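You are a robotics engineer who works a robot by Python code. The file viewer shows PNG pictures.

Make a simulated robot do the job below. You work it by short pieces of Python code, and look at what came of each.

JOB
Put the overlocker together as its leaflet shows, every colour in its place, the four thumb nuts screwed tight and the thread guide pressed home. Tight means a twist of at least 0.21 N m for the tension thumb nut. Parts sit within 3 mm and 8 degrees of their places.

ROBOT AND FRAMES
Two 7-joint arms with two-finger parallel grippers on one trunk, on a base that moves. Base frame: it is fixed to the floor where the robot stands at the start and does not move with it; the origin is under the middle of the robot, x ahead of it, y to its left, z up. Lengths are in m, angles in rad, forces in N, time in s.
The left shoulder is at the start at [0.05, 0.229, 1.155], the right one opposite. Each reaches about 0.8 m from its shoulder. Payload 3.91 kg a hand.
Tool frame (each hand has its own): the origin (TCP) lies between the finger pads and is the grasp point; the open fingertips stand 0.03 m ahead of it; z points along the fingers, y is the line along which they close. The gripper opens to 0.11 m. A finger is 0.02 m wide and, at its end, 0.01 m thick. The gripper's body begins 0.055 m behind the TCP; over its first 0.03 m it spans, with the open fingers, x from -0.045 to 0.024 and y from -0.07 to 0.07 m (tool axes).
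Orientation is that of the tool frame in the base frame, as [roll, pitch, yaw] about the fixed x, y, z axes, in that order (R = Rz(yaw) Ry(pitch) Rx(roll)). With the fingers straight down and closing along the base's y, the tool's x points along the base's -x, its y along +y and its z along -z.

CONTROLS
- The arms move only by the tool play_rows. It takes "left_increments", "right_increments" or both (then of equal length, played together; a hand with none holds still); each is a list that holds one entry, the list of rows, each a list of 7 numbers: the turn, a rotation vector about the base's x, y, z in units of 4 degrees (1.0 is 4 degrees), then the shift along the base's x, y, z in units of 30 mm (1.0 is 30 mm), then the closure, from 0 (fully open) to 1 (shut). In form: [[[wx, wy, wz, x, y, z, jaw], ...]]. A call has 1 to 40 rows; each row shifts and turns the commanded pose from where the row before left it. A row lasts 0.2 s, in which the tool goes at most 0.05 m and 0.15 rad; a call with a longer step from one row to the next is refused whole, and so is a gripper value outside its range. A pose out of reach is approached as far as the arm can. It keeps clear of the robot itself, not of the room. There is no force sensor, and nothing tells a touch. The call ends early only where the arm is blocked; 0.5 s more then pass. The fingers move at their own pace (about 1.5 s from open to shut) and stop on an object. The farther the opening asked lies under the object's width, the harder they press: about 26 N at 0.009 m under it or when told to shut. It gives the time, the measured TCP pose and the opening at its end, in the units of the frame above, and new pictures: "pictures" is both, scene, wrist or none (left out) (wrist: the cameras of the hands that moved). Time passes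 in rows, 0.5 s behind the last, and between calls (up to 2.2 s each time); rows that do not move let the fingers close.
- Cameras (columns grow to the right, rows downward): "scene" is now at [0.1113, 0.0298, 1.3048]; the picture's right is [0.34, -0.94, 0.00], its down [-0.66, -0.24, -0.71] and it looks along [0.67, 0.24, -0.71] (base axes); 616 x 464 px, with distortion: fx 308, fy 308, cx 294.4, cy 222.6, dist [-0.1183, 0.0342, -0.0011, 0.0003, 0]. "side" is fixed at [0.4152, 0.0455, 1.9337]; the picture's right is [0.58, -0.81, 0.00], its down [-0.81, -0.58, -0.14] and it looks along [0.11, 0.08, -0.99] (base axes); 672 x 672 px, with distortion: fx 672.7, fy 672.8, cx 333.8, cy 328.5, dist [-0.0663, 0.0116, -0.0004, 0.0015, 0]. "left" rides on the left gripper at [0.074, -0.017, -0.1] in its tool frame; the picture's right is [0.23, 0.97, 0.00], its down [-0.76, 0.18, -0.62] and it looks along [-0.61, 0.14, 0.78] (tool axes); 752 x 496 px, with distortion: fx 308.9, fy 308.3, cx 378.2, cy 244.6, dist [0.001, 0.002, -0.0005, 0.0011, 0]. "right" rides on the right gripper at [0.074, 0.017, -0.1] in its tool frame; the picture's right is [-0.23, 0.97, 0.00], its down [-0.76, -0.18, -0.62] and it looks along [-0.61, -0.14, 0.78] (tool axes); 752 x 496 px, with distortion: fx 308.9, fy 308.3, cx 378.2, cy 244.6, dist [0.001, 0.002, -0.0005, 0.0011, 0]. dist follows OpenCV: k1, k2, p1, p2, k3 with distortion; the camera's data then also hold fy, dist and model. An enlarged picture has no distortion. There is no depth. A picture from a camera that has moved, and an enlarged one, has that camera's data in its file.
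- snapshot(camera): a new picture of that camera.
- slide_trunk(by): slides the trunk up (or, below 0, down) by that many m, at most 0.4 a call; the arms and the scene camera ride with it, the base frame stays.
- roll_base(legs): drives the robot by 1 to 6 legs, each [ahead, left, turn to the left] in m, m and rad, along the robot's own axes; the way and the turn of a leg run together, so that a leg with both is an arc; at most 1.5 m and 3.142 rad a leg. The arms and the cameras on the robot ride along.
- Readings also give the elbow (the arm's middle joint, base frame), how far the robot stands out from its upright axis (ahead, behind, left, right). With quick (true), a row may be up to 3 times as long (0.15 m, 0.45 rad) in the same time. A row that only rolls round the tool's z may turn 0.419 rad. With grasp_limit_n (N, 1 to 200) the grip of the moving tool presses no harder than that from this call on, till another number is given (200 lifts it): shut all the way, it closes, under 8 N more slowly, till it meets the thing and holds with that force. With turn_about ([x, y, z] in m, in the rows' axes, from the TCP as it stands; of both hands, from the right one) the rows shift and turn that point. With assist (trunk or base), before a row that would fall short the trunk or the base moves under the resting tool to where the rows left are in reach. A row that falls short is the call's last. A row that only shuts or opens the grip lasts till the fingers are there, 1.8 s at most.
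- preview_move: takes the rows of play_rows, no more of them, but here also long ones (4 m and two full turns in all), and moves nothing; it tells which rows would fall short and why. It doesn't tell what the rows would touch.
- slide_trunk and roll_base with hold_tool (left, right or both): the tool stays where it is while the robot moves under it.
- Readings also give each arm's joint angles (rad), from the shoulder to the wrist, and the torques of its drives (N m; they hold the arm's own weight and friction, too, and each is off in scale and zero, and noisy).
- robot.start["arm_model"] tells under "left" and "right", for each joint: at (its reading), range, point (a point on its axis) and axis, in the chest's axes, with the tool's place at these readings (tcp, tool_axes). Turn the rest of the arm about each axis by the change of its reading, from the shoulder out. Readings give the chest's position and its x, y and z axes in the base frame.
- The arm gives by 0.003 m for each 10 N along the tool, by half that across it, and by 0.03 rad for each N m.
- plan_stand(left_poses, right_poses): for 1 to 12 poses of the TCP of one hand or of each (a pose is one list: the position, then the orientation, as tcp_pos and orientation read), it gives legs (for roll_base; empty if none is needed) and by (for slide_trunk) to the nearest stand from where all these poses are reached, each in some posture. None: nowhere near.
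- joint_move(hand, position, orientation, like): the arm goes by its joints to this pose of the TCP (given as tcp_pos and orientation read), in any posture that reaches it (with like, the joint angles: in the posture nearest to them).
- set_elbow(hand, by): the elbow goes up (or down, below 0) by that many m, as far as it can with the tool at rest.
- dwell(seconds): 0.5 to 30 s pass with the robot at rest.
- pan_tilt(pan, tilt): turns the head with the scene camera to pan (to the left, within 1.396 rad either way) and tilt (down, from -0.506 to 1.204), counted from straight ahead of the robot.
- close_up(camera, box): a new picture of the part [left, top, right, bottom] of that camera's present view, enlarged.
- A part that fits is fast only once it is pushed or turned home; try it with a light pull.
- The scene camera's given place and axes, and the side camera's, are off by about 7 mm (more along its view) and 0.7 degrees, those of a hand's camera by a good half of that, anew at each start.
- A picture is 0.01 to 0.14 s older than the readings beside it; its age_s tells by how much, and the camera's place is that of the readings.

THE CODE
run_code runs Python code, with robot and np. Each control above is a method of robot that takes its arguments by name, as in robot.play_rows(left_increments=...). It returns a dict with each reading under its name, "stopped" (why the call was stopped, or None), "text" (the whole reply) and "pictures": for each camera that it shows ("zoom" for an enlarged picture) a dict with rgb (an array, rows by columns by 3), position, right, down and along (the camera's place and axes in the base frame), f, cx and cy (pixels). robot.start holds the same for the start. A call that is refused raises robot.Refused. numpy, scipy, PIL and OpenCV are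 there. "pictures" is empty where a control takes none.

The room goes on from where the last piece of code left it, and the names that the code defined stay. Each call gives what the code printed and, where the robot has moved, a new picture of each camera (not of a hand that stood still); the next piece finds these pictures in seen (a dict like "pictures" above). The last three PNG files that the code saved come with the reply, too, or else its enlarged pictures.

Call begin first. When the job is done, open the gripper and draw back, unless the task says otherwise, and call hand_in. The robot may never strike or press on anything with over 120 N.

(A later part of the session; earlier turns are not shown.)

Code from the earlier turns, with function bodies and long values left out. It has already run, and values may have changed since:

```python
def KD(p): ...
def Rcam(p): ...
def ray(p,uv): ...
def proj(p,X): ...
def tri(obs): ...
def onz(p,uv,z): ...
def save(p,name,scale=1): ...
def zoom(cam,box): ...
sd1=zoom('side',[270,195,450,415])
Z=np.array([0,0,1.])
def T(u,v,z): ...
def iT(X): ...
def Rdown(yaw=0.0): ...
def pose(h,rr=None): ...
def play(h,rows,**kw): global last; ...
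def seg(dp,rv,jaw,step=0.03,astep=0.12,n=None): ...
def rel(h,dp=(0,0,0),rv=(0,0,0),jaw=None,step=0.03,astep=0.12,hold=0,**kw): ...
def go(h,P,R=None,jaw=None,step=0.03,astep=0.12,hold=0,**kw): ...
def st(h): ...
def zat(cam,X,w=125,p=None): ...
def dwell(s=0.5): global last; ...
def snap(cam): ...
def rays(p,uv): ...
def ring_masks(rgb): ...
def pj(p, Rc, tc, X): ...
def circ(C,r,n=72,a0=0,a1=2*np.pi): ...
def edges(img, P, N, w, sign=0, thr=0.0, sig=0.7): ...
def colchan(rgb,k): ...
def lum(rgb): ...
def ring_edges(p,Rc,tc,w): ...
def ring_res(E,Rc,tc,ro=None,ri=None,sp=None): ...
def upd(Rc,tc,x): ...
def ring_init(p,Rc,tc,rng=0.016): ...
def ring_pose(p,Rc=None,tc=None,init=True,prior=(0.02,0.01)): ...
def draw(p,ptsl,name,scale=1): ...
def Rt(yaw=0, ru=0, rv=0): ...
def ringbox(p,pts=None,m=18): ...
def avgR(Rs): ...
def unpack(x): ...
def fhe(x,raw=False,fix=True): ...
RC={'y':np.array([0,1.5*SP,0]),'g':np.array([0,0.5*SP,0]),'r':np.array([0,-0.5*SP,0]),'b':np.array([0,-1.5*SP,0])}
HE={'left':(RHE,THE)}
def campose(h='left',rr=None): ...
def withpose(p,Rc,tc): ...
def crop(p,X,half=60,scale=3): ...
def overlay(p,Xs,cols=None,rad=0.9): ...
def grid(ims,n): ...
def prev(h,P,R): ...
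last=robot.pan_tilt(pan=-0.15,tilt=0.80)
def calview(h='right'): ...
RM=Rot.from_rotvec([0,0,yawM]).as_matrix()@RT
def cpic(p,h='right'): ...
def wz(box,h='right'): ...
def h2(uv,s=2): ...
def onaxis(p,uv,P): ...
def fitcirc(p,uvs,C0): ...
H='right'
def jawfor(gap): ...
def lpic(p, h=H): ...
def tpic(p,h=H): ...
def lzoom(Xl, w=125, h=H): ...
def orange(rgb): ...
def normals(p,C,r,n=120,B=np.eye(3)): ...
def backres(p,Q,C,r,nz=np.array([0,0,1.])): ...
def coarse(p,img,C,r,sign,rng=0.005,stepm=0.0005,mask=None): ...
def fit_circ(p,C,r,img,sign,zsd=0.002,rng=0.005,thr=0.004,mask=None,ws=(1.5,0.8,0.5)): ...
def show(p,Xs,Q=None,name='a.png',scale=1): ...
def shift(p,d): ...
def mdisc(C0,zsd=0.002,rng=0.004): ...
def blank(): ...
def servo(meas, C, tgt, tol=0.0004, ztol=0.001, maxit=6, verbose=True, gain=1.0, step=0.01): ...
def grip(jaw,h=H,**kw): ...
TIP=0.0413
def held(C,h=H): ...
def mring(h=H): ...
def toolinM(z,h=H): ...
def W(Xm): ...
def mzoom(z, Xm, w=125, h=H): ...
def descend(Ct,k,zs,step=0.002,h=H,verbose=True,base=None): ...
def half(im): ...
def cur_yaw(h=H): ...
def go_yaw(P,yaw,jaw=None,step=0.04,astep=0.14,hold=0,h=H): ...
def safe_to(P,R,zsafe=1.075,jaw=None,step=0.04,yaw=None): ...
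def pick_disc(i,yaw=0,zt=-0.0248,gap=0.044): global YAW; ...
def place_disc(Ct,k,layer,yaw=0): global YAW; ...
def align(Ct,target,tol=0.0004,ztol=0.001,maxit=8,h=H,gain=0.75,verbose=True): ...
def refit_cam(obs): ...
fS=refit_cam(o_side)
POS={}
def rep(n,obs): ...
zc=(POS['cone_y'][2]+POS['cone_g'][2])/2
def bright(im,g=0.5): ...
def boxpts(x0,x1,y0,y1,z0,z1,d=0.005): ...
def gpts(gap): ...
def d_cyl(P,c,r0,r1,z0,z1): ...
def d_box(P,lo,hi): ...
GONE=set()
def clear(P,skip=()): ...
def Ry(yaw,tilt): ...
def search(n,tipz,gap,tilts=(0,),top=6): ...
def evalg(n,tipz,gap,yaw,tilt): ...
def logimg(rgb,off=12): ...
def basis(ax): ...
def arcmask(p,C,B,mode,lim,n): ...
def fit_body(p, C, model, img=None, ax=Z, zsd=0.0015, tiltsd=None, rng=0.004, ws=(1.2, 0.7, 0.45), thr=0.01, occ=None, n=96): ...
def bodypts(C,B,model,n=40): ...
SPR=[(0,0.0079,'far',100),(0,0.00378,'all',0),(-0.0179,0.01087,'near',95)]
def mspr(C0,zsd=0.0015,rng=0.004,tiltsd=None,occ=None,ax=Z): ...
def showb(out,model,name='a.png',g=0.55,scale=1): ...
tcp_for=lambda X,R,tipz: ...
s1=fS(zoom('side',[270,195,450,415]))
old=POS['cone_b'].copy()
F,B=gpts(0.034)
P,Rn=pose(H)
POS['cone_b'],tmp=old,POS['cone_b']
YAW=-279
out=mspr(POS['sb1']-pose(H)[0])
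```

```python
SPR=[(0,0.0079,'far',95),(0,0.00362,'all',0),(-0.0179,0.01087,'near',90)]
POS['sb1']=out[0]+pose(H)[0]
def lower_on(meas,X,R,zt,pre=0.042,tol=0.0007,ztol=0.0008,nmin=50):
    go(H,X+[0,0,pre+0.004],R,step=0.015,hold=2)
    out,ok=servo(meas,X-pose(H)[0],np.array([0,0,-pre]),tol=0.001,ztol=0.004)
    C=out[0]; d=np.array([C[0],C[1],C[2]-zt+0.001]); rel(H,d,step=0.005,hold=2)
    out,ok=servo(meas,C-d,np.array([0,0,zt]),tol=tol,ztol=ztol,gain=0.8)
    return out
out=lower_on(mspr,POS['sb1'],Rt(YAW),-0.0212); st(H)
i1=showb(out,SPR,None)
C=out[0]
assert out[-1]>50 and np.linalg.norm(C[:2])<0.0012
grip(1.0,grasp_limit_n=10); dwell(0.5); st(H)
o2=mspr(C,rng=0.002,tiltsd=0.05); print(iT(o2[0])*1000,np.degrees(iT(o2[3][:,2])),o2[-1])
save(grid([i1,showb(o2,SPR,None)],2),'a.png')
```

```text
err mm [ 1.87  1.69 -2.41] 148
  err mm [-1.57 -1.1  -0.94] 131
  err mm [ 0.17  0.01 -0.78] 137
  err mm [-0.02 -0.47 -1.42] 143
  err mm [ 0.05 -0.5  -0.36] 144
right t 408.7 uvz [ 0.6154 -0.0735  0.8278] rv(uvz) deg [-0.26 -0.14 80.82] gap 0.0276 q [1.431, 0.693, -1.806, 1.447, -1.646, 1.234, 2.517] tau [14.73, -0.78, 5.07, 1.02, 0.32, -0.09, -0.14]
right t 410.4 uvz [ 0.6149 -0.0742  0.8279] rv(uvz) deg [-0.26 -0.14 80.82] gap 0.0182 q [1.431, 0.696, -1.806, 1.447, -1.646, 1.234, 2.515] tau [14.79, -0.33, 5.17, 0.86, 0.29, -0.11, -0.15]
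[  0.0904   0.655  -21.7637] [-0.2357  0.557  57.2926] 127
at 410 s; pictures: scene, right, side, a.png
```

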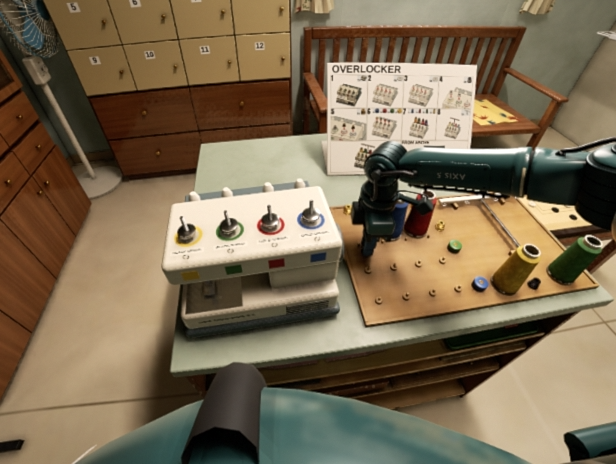

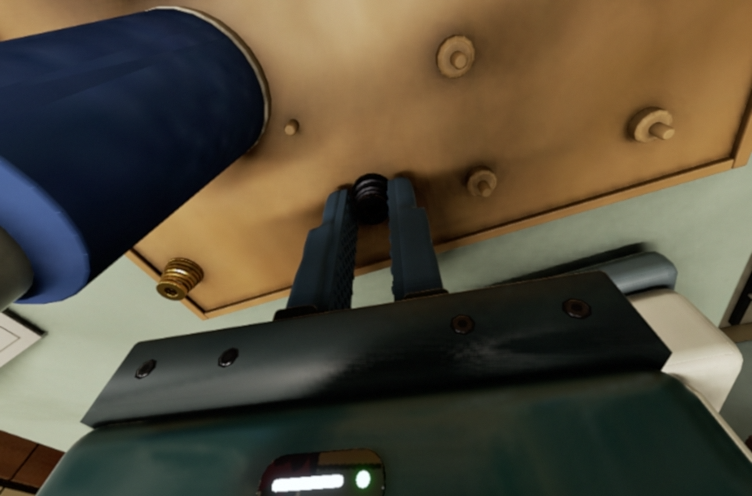

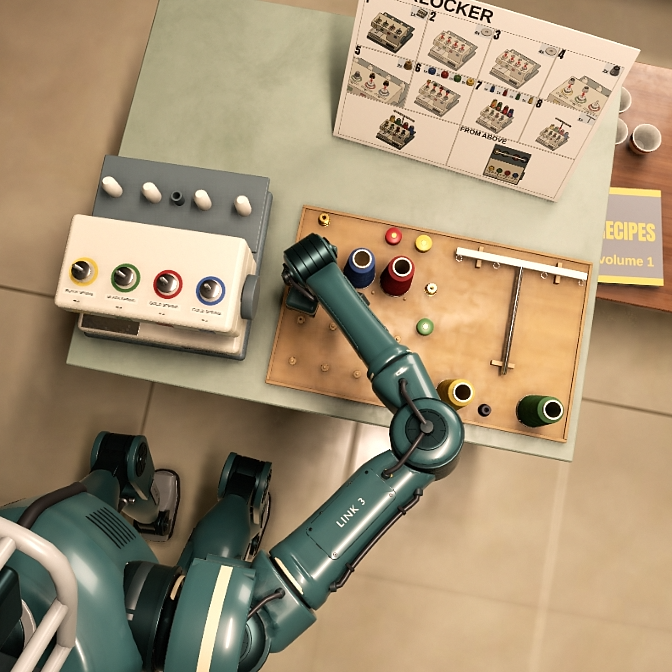

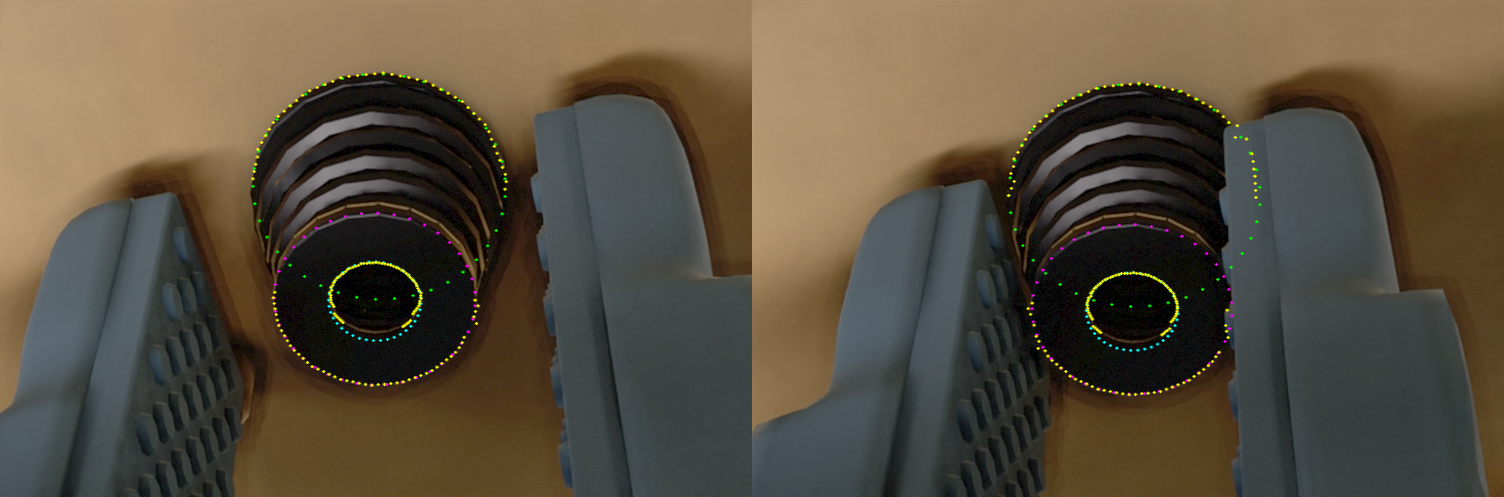

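```python
def finger_occ():
    R=pose(H)[1]; g=last[H+'_finger_gap']; cam=HE[H][1]
    def occ(X):
        Xt=X@R; bad=np.zeros(len(X),bool)
        for t in np.linspace(0,0.4,41):
            S=Xt+(cam-Xt)*t
            bad|=(np.abs(S[:,0])<0.0115)&(np.abs(S[:,1])>g/2-0.0004)&(np.abs(S[:,1])<g/2+0.017)&(S[:,2]<0.0305)
        return bad
    return occ
def mheld_spr(C,ax=Z): return mspr(C,rng=0.002,tiltsd=0.06,occ=finger_occ(),zsd=0.001,ax=ax)
rel(H,[0,0,0.012],step=0.004); rel(H,[0,0,0.04],step=0.015,hold=1)
o3=mheld_spr(o2[0]); Rn=pose(H)[1]; print(Rn.T@o3[0]*1000,np.degrees(Rn.T@o3[3][:,2])[:2],o3[-1],last[H+'_finger_gap'])
Ctop=Rn.T@o3[0]; At=Rn.T@o3[3][:,2]
i1=showb(o3,SPR,None)
YAW=0; X=W(RC['y']+[0,0,TIP+0.035])-Rt(0)@Ctop
safe_to(X,None,zsafe=1.09); go(H,X,Rt(0),step=0.015,hold=2); st(H)
Rn=pose(H)[1]; o4=mheld_spr(Rn@Ctop,Rn@At); print(Rn.T@o4[0]*1000,np.degrees(Rn.T@o4[3][:,2])[:2],o4[-1],last[H+'_finger_gap'])
save(grid([i1,showb(o4,SPR,None)],2),'a.png')
```

```text
[-0.8082  0.086  21.9714] [-0.1239  0.0752] 123 0.0182
right t 422.8 uvz [0.5478 0.2574 1.064 ] rv(uvz) deg [-0.21  0.   -0.08] gap 0.0182 q [1.703, -0.101, -1.421, 1.194, -1.497, 1.749, -1.824] tau [14.59, 0.04, 4.81, 0.05, 0.27, -0.15, -0.14]
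[-0.673   0.2027 21.7551] [-0.142  -0.0425] 134 0.0182
at 423 s; pictures: scene, right, side, a.png
```

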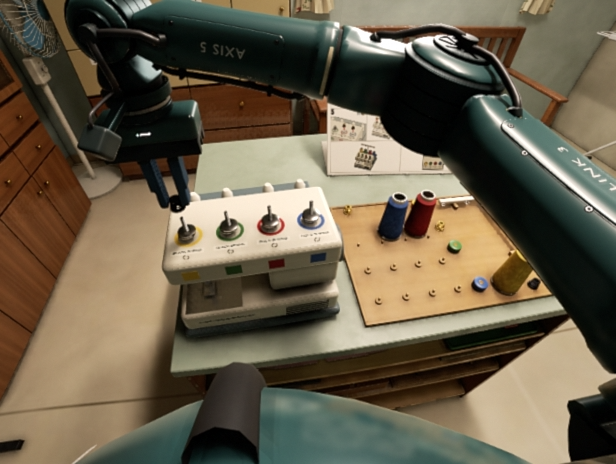

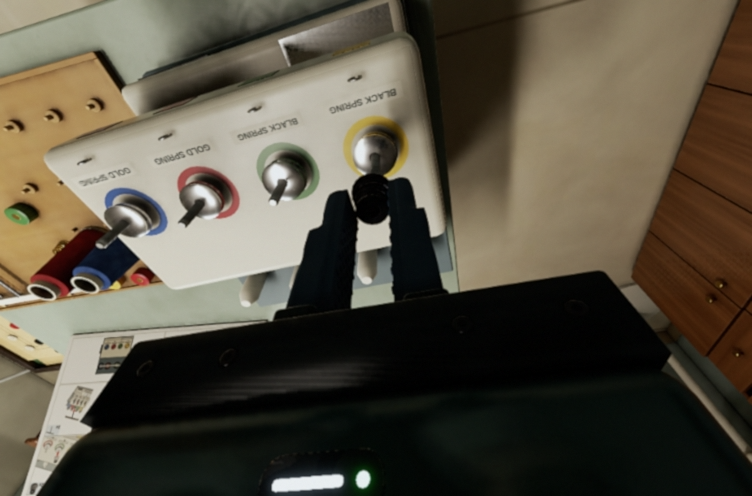

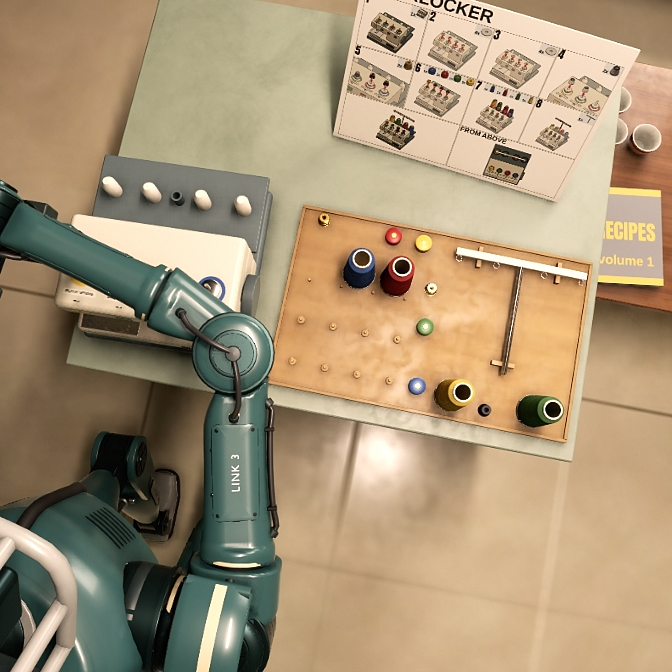

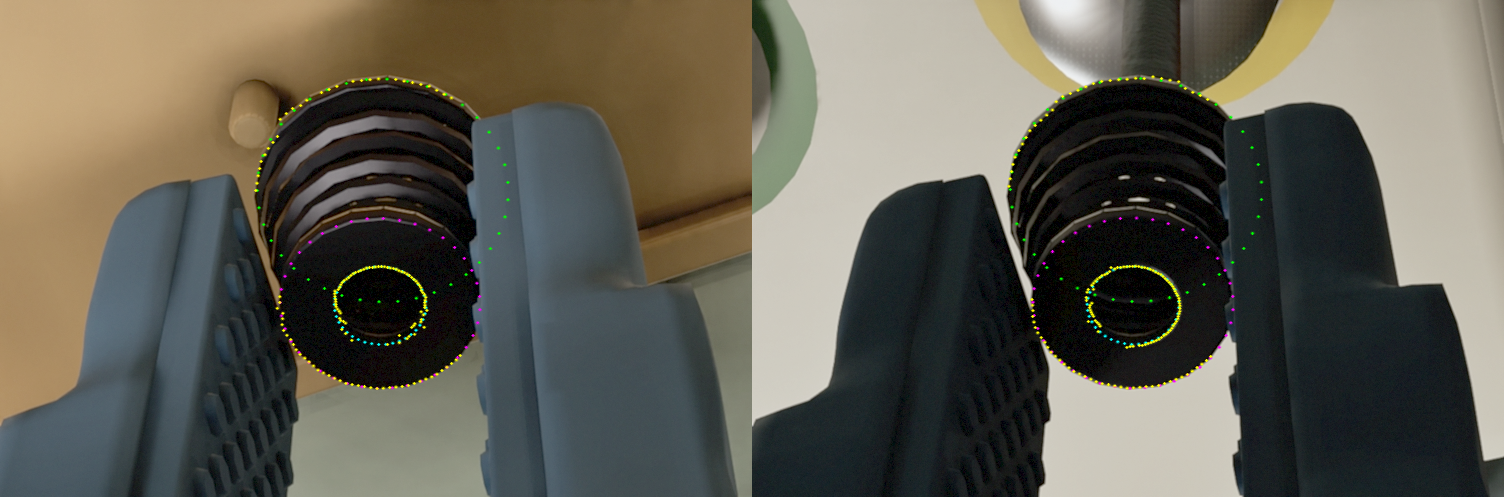

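```python
def spr_overlay(z,Cb,At,k):
    Pm,Rtm=toolinM(z); Bm=basis(Rtm@At); Ctm=Pm+Rtm@(Cb+0.0179*At)
    q=mzoom(z,Ctm-[0,0,0.008]); q['rgb']=bright(q['rgb'],0.6)
    return show(q,bodypts(Ctm,Bm,SPR,30)+[circ(RC[k]+[0,0,TIP],0.002,16)],None,None)
def insert_spring(Ctop,At,k):
    Cb=Ctop-0.0179*At
    z,e,ok=align(Cb,RC[k]+[0,0,TIP+0.010],tol=0.002,ztol=0.009)
    rel(H,RM@(e+[0,0,-0.0070]),step=0.004,hold=2)
    z,e,ok=align(Cb,RC[k]+[0,0,TIP+0.0025],tol=0.0005,ztol=0.0012)
    if np.linalg.norm(e[:2])>0.0008: raise RuntimeError('not aligned')
    z,Cm,ok=descend(Cb,k,[TIP-0.004],step=0.0015)
    i1=spr_overlay(z,Cb,At,k)
    if not ok or Cm[2]>TIP-0.0015: save(i1,'a.png'); raise RuntimeError('not entered')
    z,Cm,ok=descend(Cb,k,[0.0275,0.021,0.0152],step=0.002)
    i2=spr_overlay(z,Cb,At,k)
    if not ok: save(i2,'a.png'); raise RuntimeError('stuck')
    return [half(i1),half(i2)]
def release_spring(k):
    grip(jawfor(0.032)); dwell(0.5)
    z,E,res=mring(); q=mzoom(z,RC[k]+[0,0,0.024]); q['rgb']=bright(q['rgb'],0.6)
    C,B,Q,res=fit_body(q,RC[k]+[0,0,0.032],SPR,rng=0.0015,zsd=0.002); print('spring top at',((C-RC[k])*1000).round(2))
    i3=show(q,bodypts(RC[k]+[0,0,0.032],np.eye(3),SPR,30),None,None)
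    rel(H,[0,0,0.06],step=0.015); return [half(i3)]
Ctop=(Ctop+Rn.T@o4[0])/2; At=Rn.T@o4[3][:,2]
ims=insert_spring(Ctop,At,'y')
save(grid(ims,2),'a.png',1.4)
```

```text
err mm [ 0.79  0.76 -8.35] tilt [ 0.04 -0.23] 234 0.043
  err mm [-0.84  0.15 -0.65] tilt [ 0.03 -0.22] 227 0.04
  err mm [ 0.13  0.02 -0.65] tilt [ 0.03 -0.23] 236 0.042
  at mm [-0.74 -0.57 36.16] aim z 37.3 232 gap 0.0181
  at mm [-0.14  0.33 28.55] aim z 27.5 234 gap 0.0181
  at mm [ 0.01 -0.69 20.29] aim z 21.0 217 gap 0.0181
  at mm [-0.51 -0.04 17.05] aim z 15.2 219 gap 0.0181
at 430 s; pictures: scene, right, side, a.png
```

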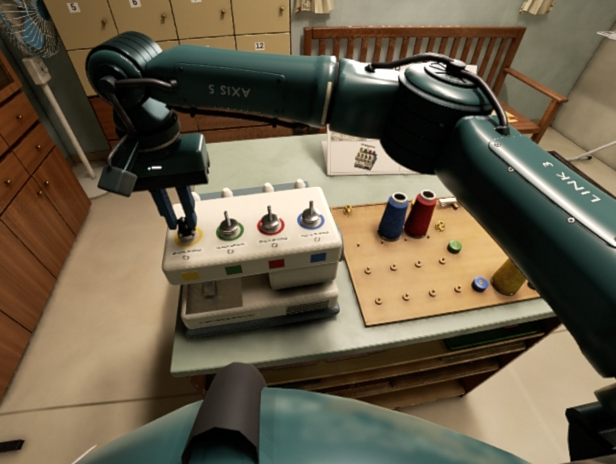

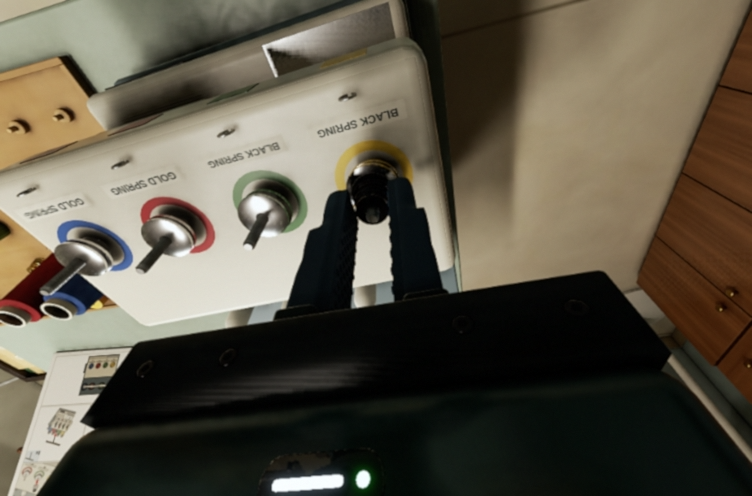

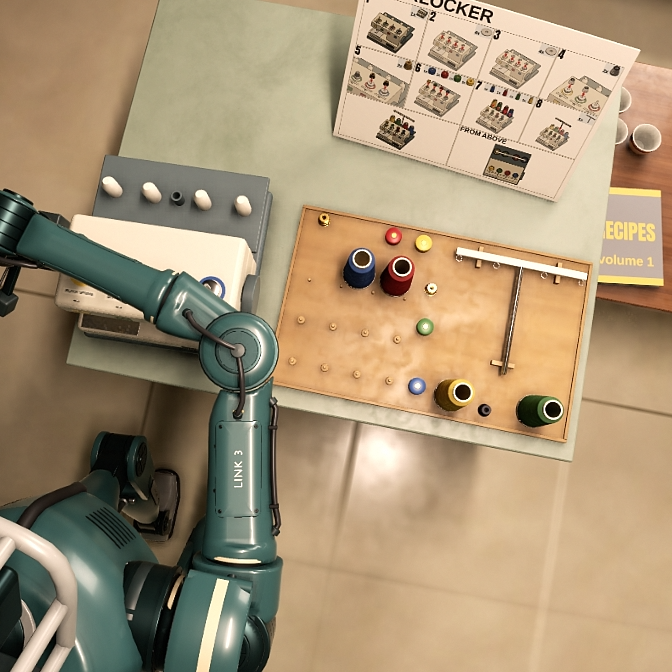

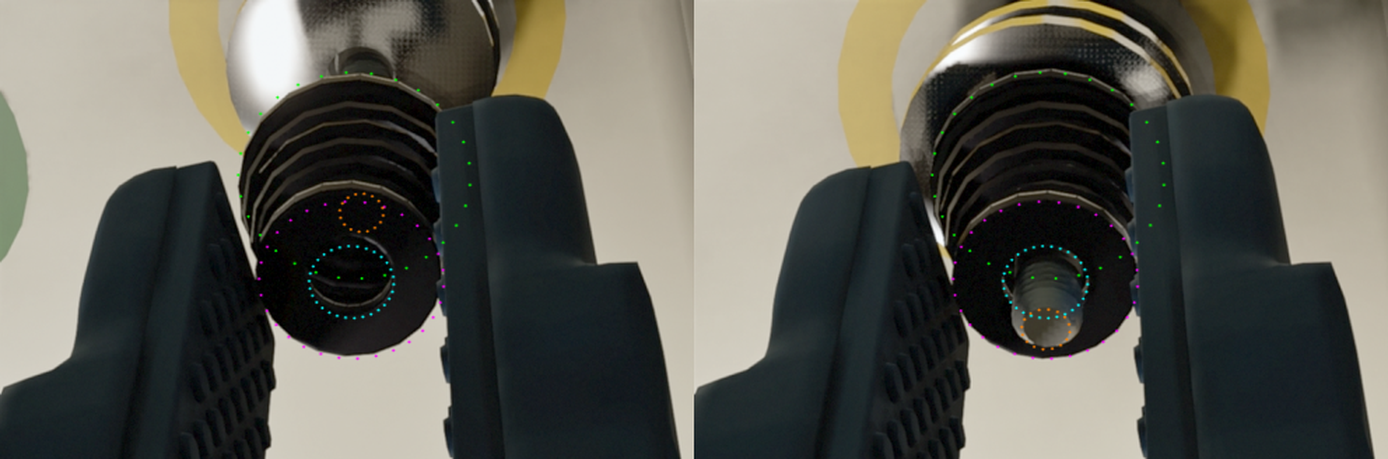

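```python
z,Cm,ok=descend(Ctop-0.0179*At,'y',[0.015],step=0.002)
ims=release_spring('y'); GONE.add('sb1')
save(grid(ims+[half(zat('scene',W(RC['y']+[0,0,0.02]),80)['rgb'])],2),'a.png',1.4)
for a in [(-110,0),(-115,0),(-120,0),(-125,0),(-280,-10),(-290,-8),(-290,0),(-300,0)]: evalg('sb2',0.797,0.028,*a)
YAW=-118; safe_to(POS['sb2'],None,jaw=jawfor(0.028)); st(H)
print(prev(H,POS['sb2']+[0,0,0.02],Rt(YAW)))
```

```text
at mm [-0.51 -0.08 14.53] aim z 15.0 225 gap 0.0181
spring top at [-0.39  0.01 31.94]
sb2 -110 0 body cone_g 10.1 fing cone_y 23.4
sb2 -115 0 body cone_g 10.6 fing cone_y 22.1
sb2 -120 0 body cone_g 11.0 fing cone_y 20.8
sb2 -125 0 body cone_g 6.2 fing cone_y 19.1
sb2 -280 -10 body cone_g 9.2 fing cone_y 25.1
sb2 -290 -8 body cone_y 7.1 fing cone_y 24.4
sb2 -290 0 body cone_y -5.5 fing cone_y 23.4
sb2 -300 0 body cone_y -7.5 fing cone_y 20.8
right t 437.6 uvz [ 0.4689 -0.3937  1.0741] rv(uvz) deg [  -0.29   -0.05 -118.12] gap 0.0279 q [1.681, 1.536, -1.367, 1.567, -1.569, 1.887, -1.042] tau [7.22, -2.08, 5.39, 0.85, 0.23, -0.05, -0.13]
every row is in reach
at 438 s; pictures: scene, right, side, a.png
```

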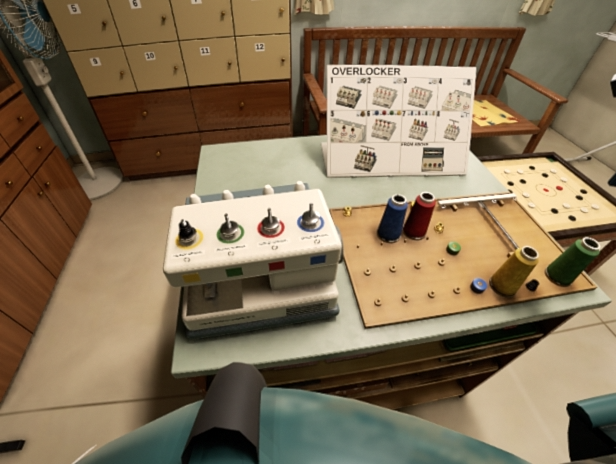

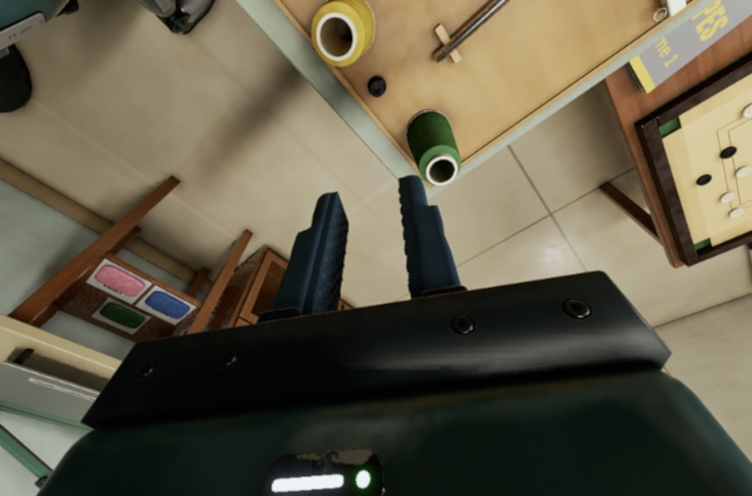

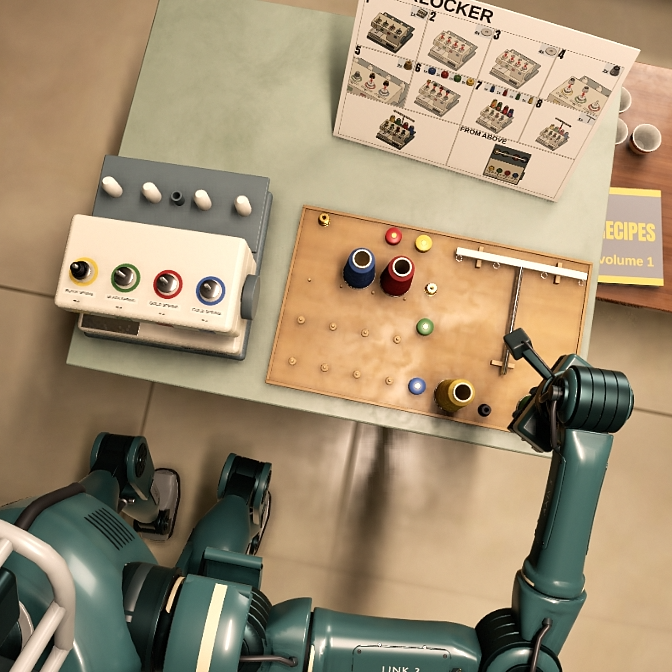

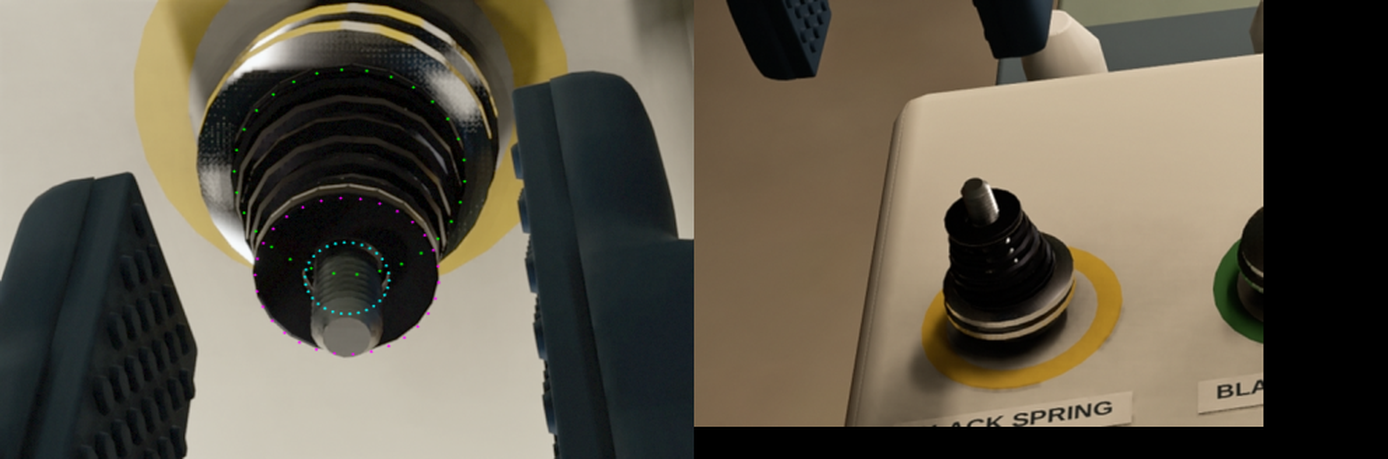

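```python
TUBE=[(0,0.01445,'far',90),(0,0.0115,'all',0)]
def mcone(C0,zsd=0.002,rng=0.006,model=None,occ=None,tiltsd=None,ax=Z,w=125):
    q=lzoom(C0,w); C,B,Q,res=fit_body(q,C0,model or TUBE,zsd=zsd,rng=rng,occ=occ,tiltsd=tiltsd,ax=ax)
    return C,q,Q,B,int((np.abs(res)<0.18).sum())
go(H,POS['sb2']*[1,1,0]+[0,0,0.985],Rt(YAW),hold=2)
ims=[]
for n in ('cone_y','cone_g'):
    o=mcone(POS[n]-pose(H)[0]); print(n,iT(o[0]+pose(H)[0]),iT(POS[n]),o[-1]); ims.append(half(showb(o,TUBE,None,1)))
out=mspr(POS['sb2']-pose(H)[0]); print(iT(out[0]+pose(H)[0]),out[-1]); ims.append(half(showb(out,SPR,None)))
save(grid(ims,3),'a.png')
```

```text
cone_y [ 0.4847 -0.3345  0.9081] [ 0.4835 -0.3341  0.8981] 79
cone_g [ 0.4832 -0.4677  0.9094] [ 0.4818 -0.4769  0.8973] 89
[ 0.4682 -0.395   0.8056] 145
at 439 s; pictures: scene, right, side, a.png
```

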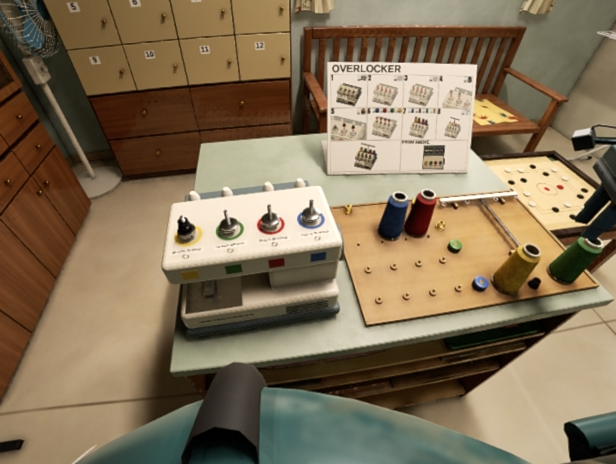

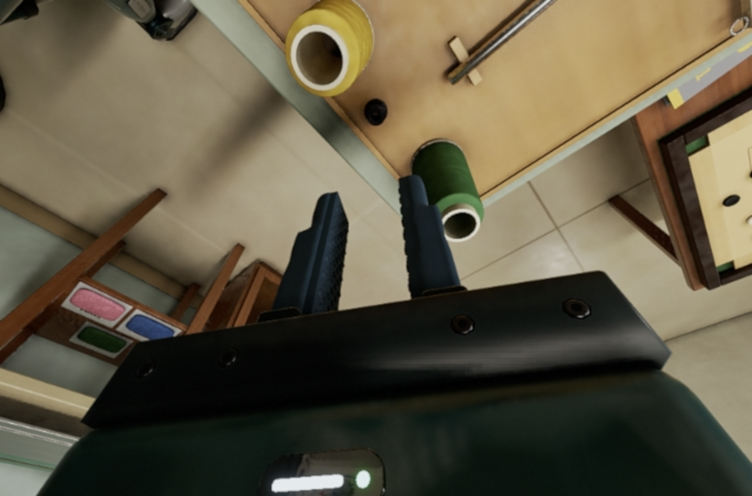

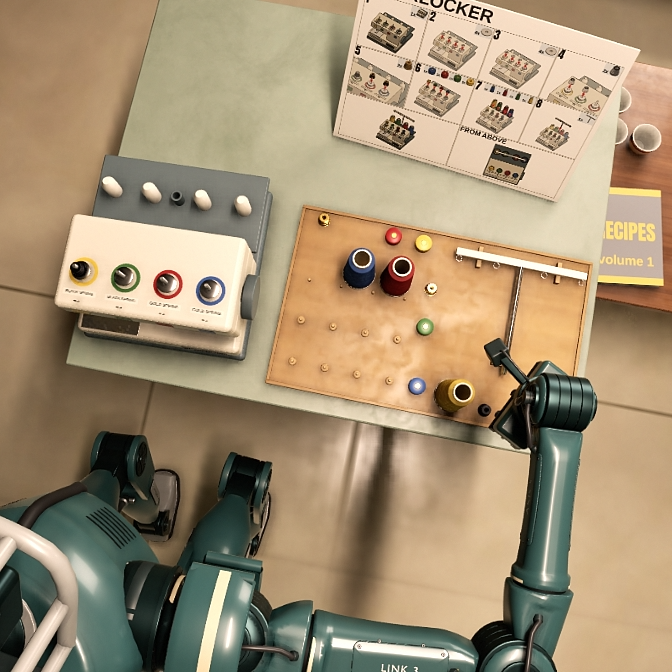

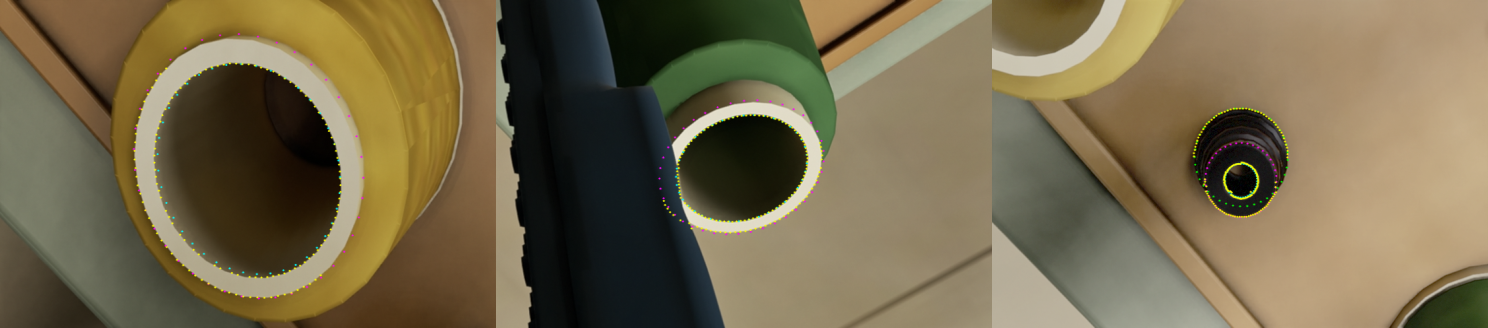

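```python
TUBE=[(0,0.0151,'far',90),(0,0.01215,'all',0)]
POS['sb2']=out[0]+pose(H)[0]; POS['sb2'][2]=0.8063
def grab_spring(n,R):
    out=lower_on(mspr,POS[n],R,-0.0212); C=out[0]
    if not(out[-1]>50 and np.linalg.norm(C[:2])<0.0012 and abs(C[2]+0.0212)<0.002): showb(out,SPR); raise RuntimeError('not centred')
    grip(1.0,grasp_limit_n=12); dwell(0.5)
    rel(H,[0,0,0.012],step=0.004); rel(H,[0,0,0.04],step=0.012,hold=1)
    o3=mheld_spr(C); Rn=pose(H)[1]; print('held',Rn.T@o3[0]*1000,np.degrees(Rn.T@o3[3][:,2])[:2],o3[-1],last[H+'_finger_gap'])
    GONE.add(n)
    return Rn.T@o3[0],Rn.T@o3[3][:,2],half(showb(out,SPR,None)),half(showb(o3,SPR,None))
def carry_spring(Ctop,At,k):
    global YAW
    YAW=0; X=W(RC[k]+[0,0,TIP+0.033])-Rt(0)@Ctop
    safe_to(X,None,zsafe=1.09); go(H,X,Rt(0),step=0.015,hold=2)
    Rn=pose(H)[1]; o4=mheld_spr(Rn@Ctop,Rn@At); print('over stud',Rn.T@o4[0]*1000,np.degrees(Rn.T@o4[3][:,2])[:2],o4[-1],last[H+'_finger_gap'])
    return Rn.T@o4[0],Rn.T@o4[3][:,2],half(showb(o4,SPR,None))
Ctop,At,i0,i1=grab_spring('sb2',Rt(YAW))
C2,A2,i2=carry_spring(Ctop,At,'g')
save(grid([i0,i1,i2],3),'a.png')
```

```text
err mm [-1.45  1.46 -4.75] 163
  err mm [ 0.73 -0.14 -0.47] 163
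  err mm [ 1.02 -0.04 -1.48] 165
  err mm [0.19 0.18 0.63] 175
held [ 0.0168  0.1674 21.9553] [-0.5922  0.3538] 115 0.0164
over stud [ 0.4258  0.3534 21.2328] [-0.5779 -0.1016] 128 0.0164
at 455 s; pictures: scene, right, side, a.png
```

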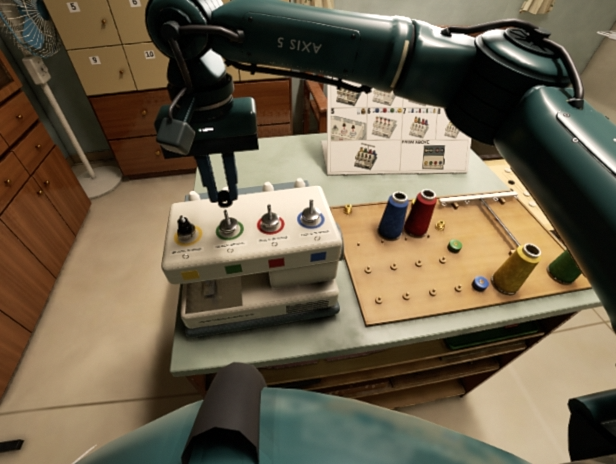

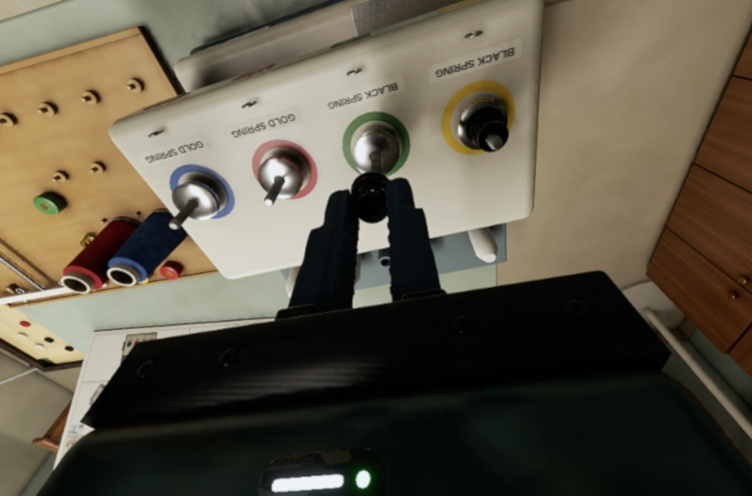

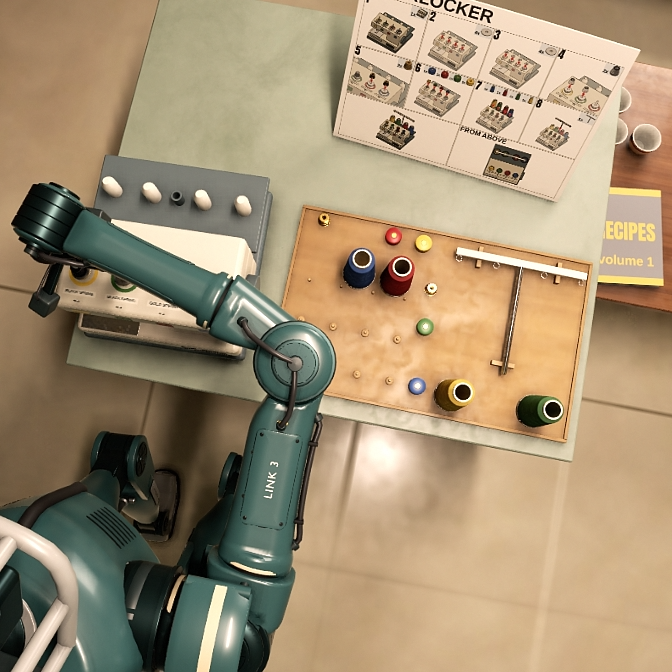

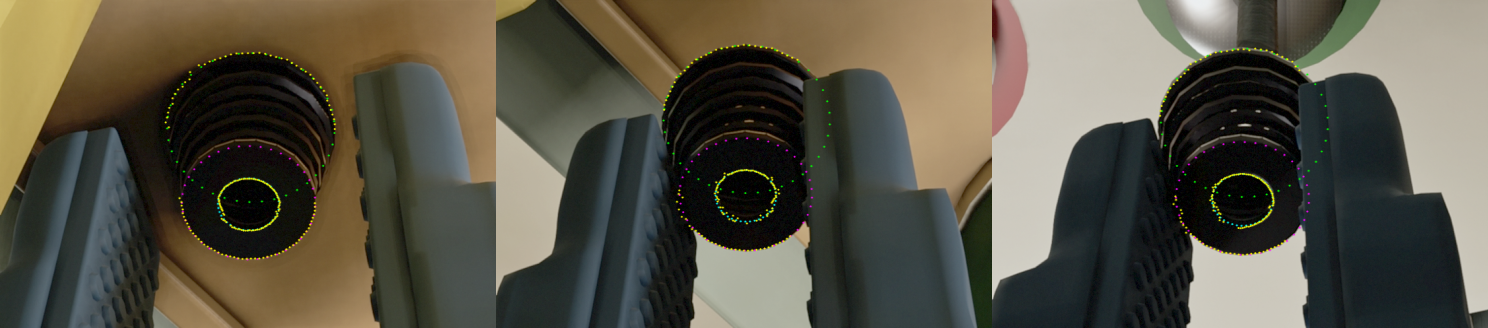

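```python
ims=insert_spring((Ctop+C2)/2,(At+A2)/2,'g')
ims+=release_spring('g')
search('sg1',0.797,0.028,top=10); search('sg2',0.797,0.028,tilts=(0,-10),top=12)
save(grid(ims,3),'a.png')
```

```text
err mm [-2.27  2.28 -1.61] tilt [ 0.23 -0.1 ] 220 0.031
  err mm [ 0.43 -0.49 -2.31] tilt [ 0.23 -0.11] 232 0.035
  err mm [ 0.74  0.42 -1.3 ] tilt [ 0.23 -0.1 ] 224 0.036
  err mm [-0.25  0.54 -0.22] tilt [ 0.23 -0.09] 211 0.037
  err mm [-0.19  0.53 -0.23] tilt [ 0.23 -0.1 ] 216 0.035
  err mm [-0.37 -0.54 -0.23] tilt [ 0.23 -0.1 ] 216 0.036
  err mm [-0.24  0.49 -0.27] tilt [ 0.24 -0.1 ] 210 0.035
  err mm [ 0.83  0.27 -0.21] tilt [ 0.23 -0.1 ] 222 0.038
  err mm [-0.25  0.53 -0.2 ] tilt [ 0.24 -0.1 ] 211 0.034
  err mm [-0.31 -0.62 -0.1 ] tilt [ 0.23 -0.12] 238 0.034
  at mm [-0.25  0.29 36.91] aim z 37.3 225 gap 0.0164
  at mm [ 0.69  0.29 28.16] aim z 27.5 185 gap 0.0164
  at mm [-0.02  0.84 20.96] aim z 21.0 181 gap 0.0164
  at mm [-0.12  0.82 15.9 ] aim z 15.2 182 gap 0.0164
spring top at [-0.25  0.33 32.39]
sg1
    (np.float64(42.9), -120, 0, 'cone_b', np.float64(42.9), 'base', np.float64(58.4))
    (np.float64(41.0), -110, 0, 'cone_b', np.float64(41.0), 'base', np.float64(62.2))
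    (np.float64(37.5), -130, 0, 'plate', np.float64(37.5), 'base', np.float64(55.3))
    (np.float64(36.8), -100, 0, 'cone_b', np.float64(36.8), 'cone_b', np.float64(61.3))
    (np.float64(33.7), 0, 0, 'plate', np.float64(33.7), 'base', np.float64(53.5))
    (np.float64(33.5), -140, 0, 'plate', np.float64(33.5), 'base', np.float64(53.1))
    (np.float64(32.1), -170, 0, 'plate', np.float64(32.1), 'base', np.float64(52.5))
    (np.float64(31.4), 10, 0, 'plate', np.float64(31.4), 'base', np.float64(52.5))
    (np.float64(31.3), -150, 0, 'plate', np.float64(31.3), 'base', np.float64(51.9))
    (np.float64(30.9), -160, 0, 'plate', np.float64(30.9), 'base', np.float64(51.7))
sg2
    (np.float64(14.8), -90, 0, 'cone_r', np.float64(14.8), 'nut_g', np.float64(24.0))
    (np.float64(14.4), -100, 0, 'cone_r', np.float64(14.4), 'nut_g', np.float64(23.0))
    (np.float64(13.3), -80, 0, 'cone_r', np.float64(13.3), 'cone_r', np.float64(22.7))
    (np.float64(12.2), -110, 0, 'cone_r', np.float64(12.2), 'cone_r', np.float64(21.6))
    (np.float64(11.7), -270, -10, 'cone_r', np.float64(11.7), 'nut_g', np.float64(24.0))
    (np.float64(11.4), -280, -10, 'cone_r', np.float64(11.4), 'nut_g', np.float64(22.3))
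    (np.float64(10.1), -260, -10, 'cone_r', np.float64(10.1), 'cone_r', np.float64(23.7))
    (np.float64(9.9), -70, 0, 'cone_r', np.float64(9.9), 'cone_r', np.float64(19.3))
    (np.float64(9.1), -290, -10, 'cone_r', np.float64(9.1), 'nut_g', np.float64(20.3))
    (np.float64(8.1), -120, 0, 'cone_r', np.float64(8.1), 'cone_r', np.float64(17.5))
    (np.float64(6.7), -250, -10, 'cone_r', np.float64(6.7), 'cone_r', np.float64(20.3))
    (np.float64(5.2), -300, -10, 'cone_r', np.float64(5.2), 'cone_r', np.float64(18.7))
at 469 s; pictures: scene, right, side, a.png
```

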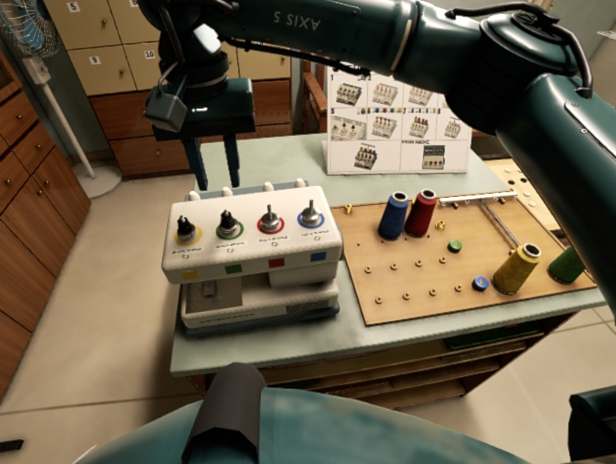

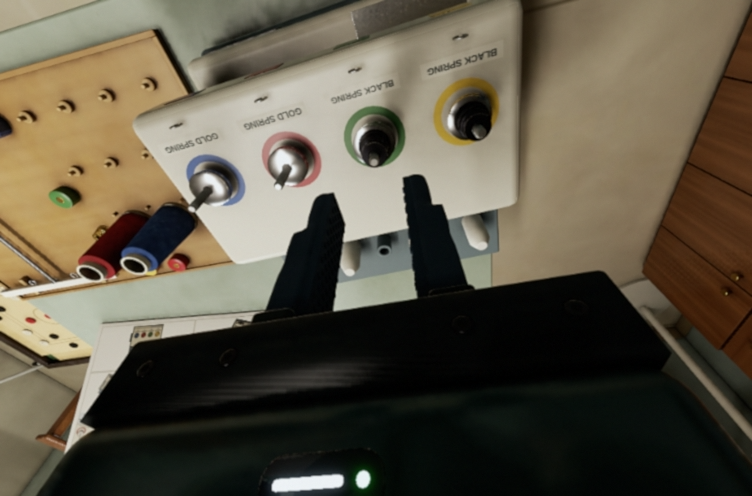

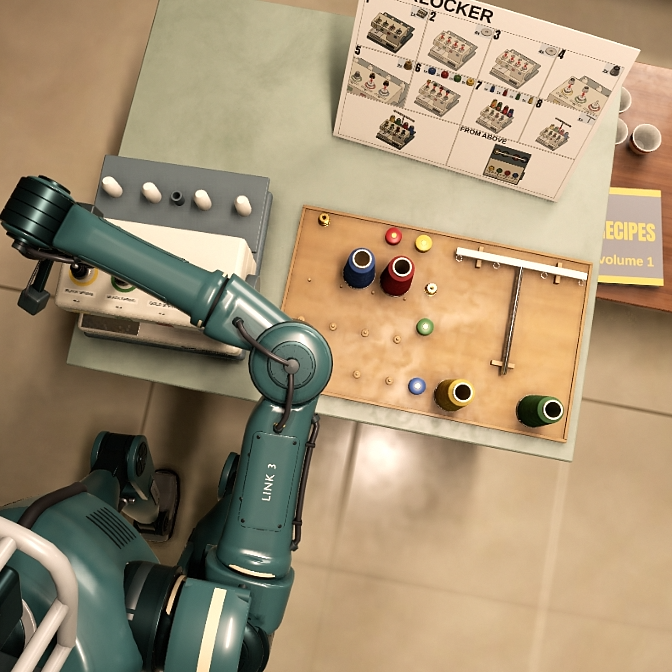

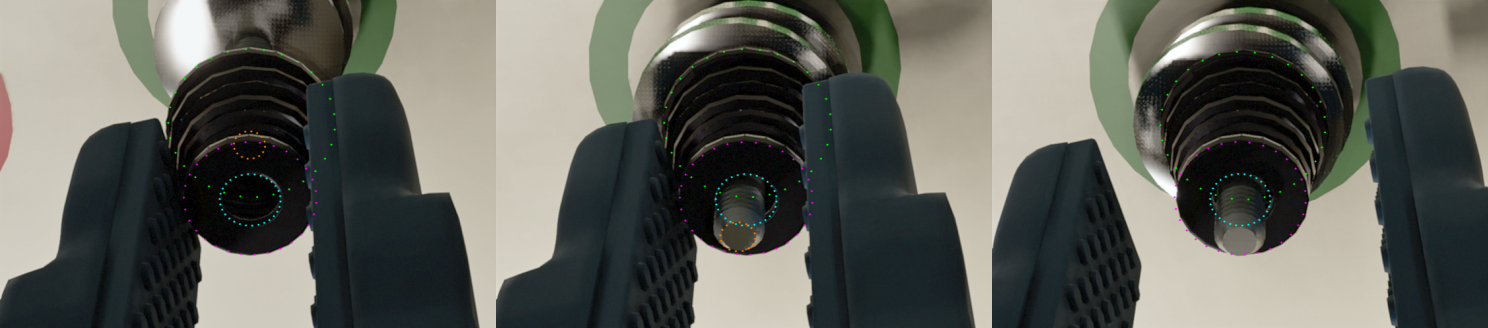

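```python
go(H,T(0.55,0.0,1.12),Rt(0))
last=robot.roll_base(legs=[[0.05,0,0]]); print(last['stopped']); dwell(1.0); print(iT(last['chest position']),last['robot x, y, heading'],last['stands out'])
go(H,T(0.54,0.16,1.10),Rt(0),hold=2)
z,E,res=mring(); Pm,Rtm=toolinM(z); print('machine offset',iT(pose(H)[0]-W(Pm))*1000,len(res),np.median(np.abs(res)))
YAW=-30; evalg('sg1',0.797,0.028,-30,0); evalg('sg1',0.797,0.028,-10,0); YAW=-15
safe_to(POS['sg1'],None,jaw=jawfor(0.028)); st(H)
go(H,POS['sg1']*[1,1,0]+[0,0,0.92],Rt(YAW),hold=2); st(H)
print(prev(H,POS['sg1']+[0,0,0.02],Rt(YAW)))
out=mspr(POS['sg1']-pose(H)[0]); print(iT(out[0]+pose(H)[0]),out[-1]); showb(out,SPR,g=0.8,scale=1.3)
```

```text
stopped in leg 1: the robot was blocked (the scanner: something stands in the base's way); the commanded pose is now the measured one
[0.1369 0.1529 1.1559] [0.0588, 0.1975, 0.443] [0.494, 0.295, 0.571, 0.465]
machine offset [-0.5147 -0.3608 -0.2718] 285 0.040428429379769926
sg1 -30 0 body cone_b 18.1 fing base 52.2
sg1 -10 0 body cone_b 26.3 fing base 52.1
right t 478.8 uvz [ 0.7474 -0.0671  1.0743] rv(uvz) deg [ -0.2    0.03 -14.86] gap 0.0278 q [1.763, 0.414, -1.58, 0.862, -1.485, 1.738, -2.421] tau [18.08, -0.79, 3.34, 0.4, 0.24, -0.17, -0.13]
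right t 480.6 uvz [ 0.7469 -0.0653  0.9212] rv(uvz) deg [ -0.36  -0.3  -14.86] gap 0.0278 q [1.513, 0.452, -1.63, 0.946, -1.569, 1.471, -2.381] tau [17.84, -1.08, 4.12, 0.58, 0.29, -0.05, -0.09]
every row is in reach
[ 0.747  -0.067   0.8021] 135
at 481 s; pictures: scene, right, left, side, a.png
```

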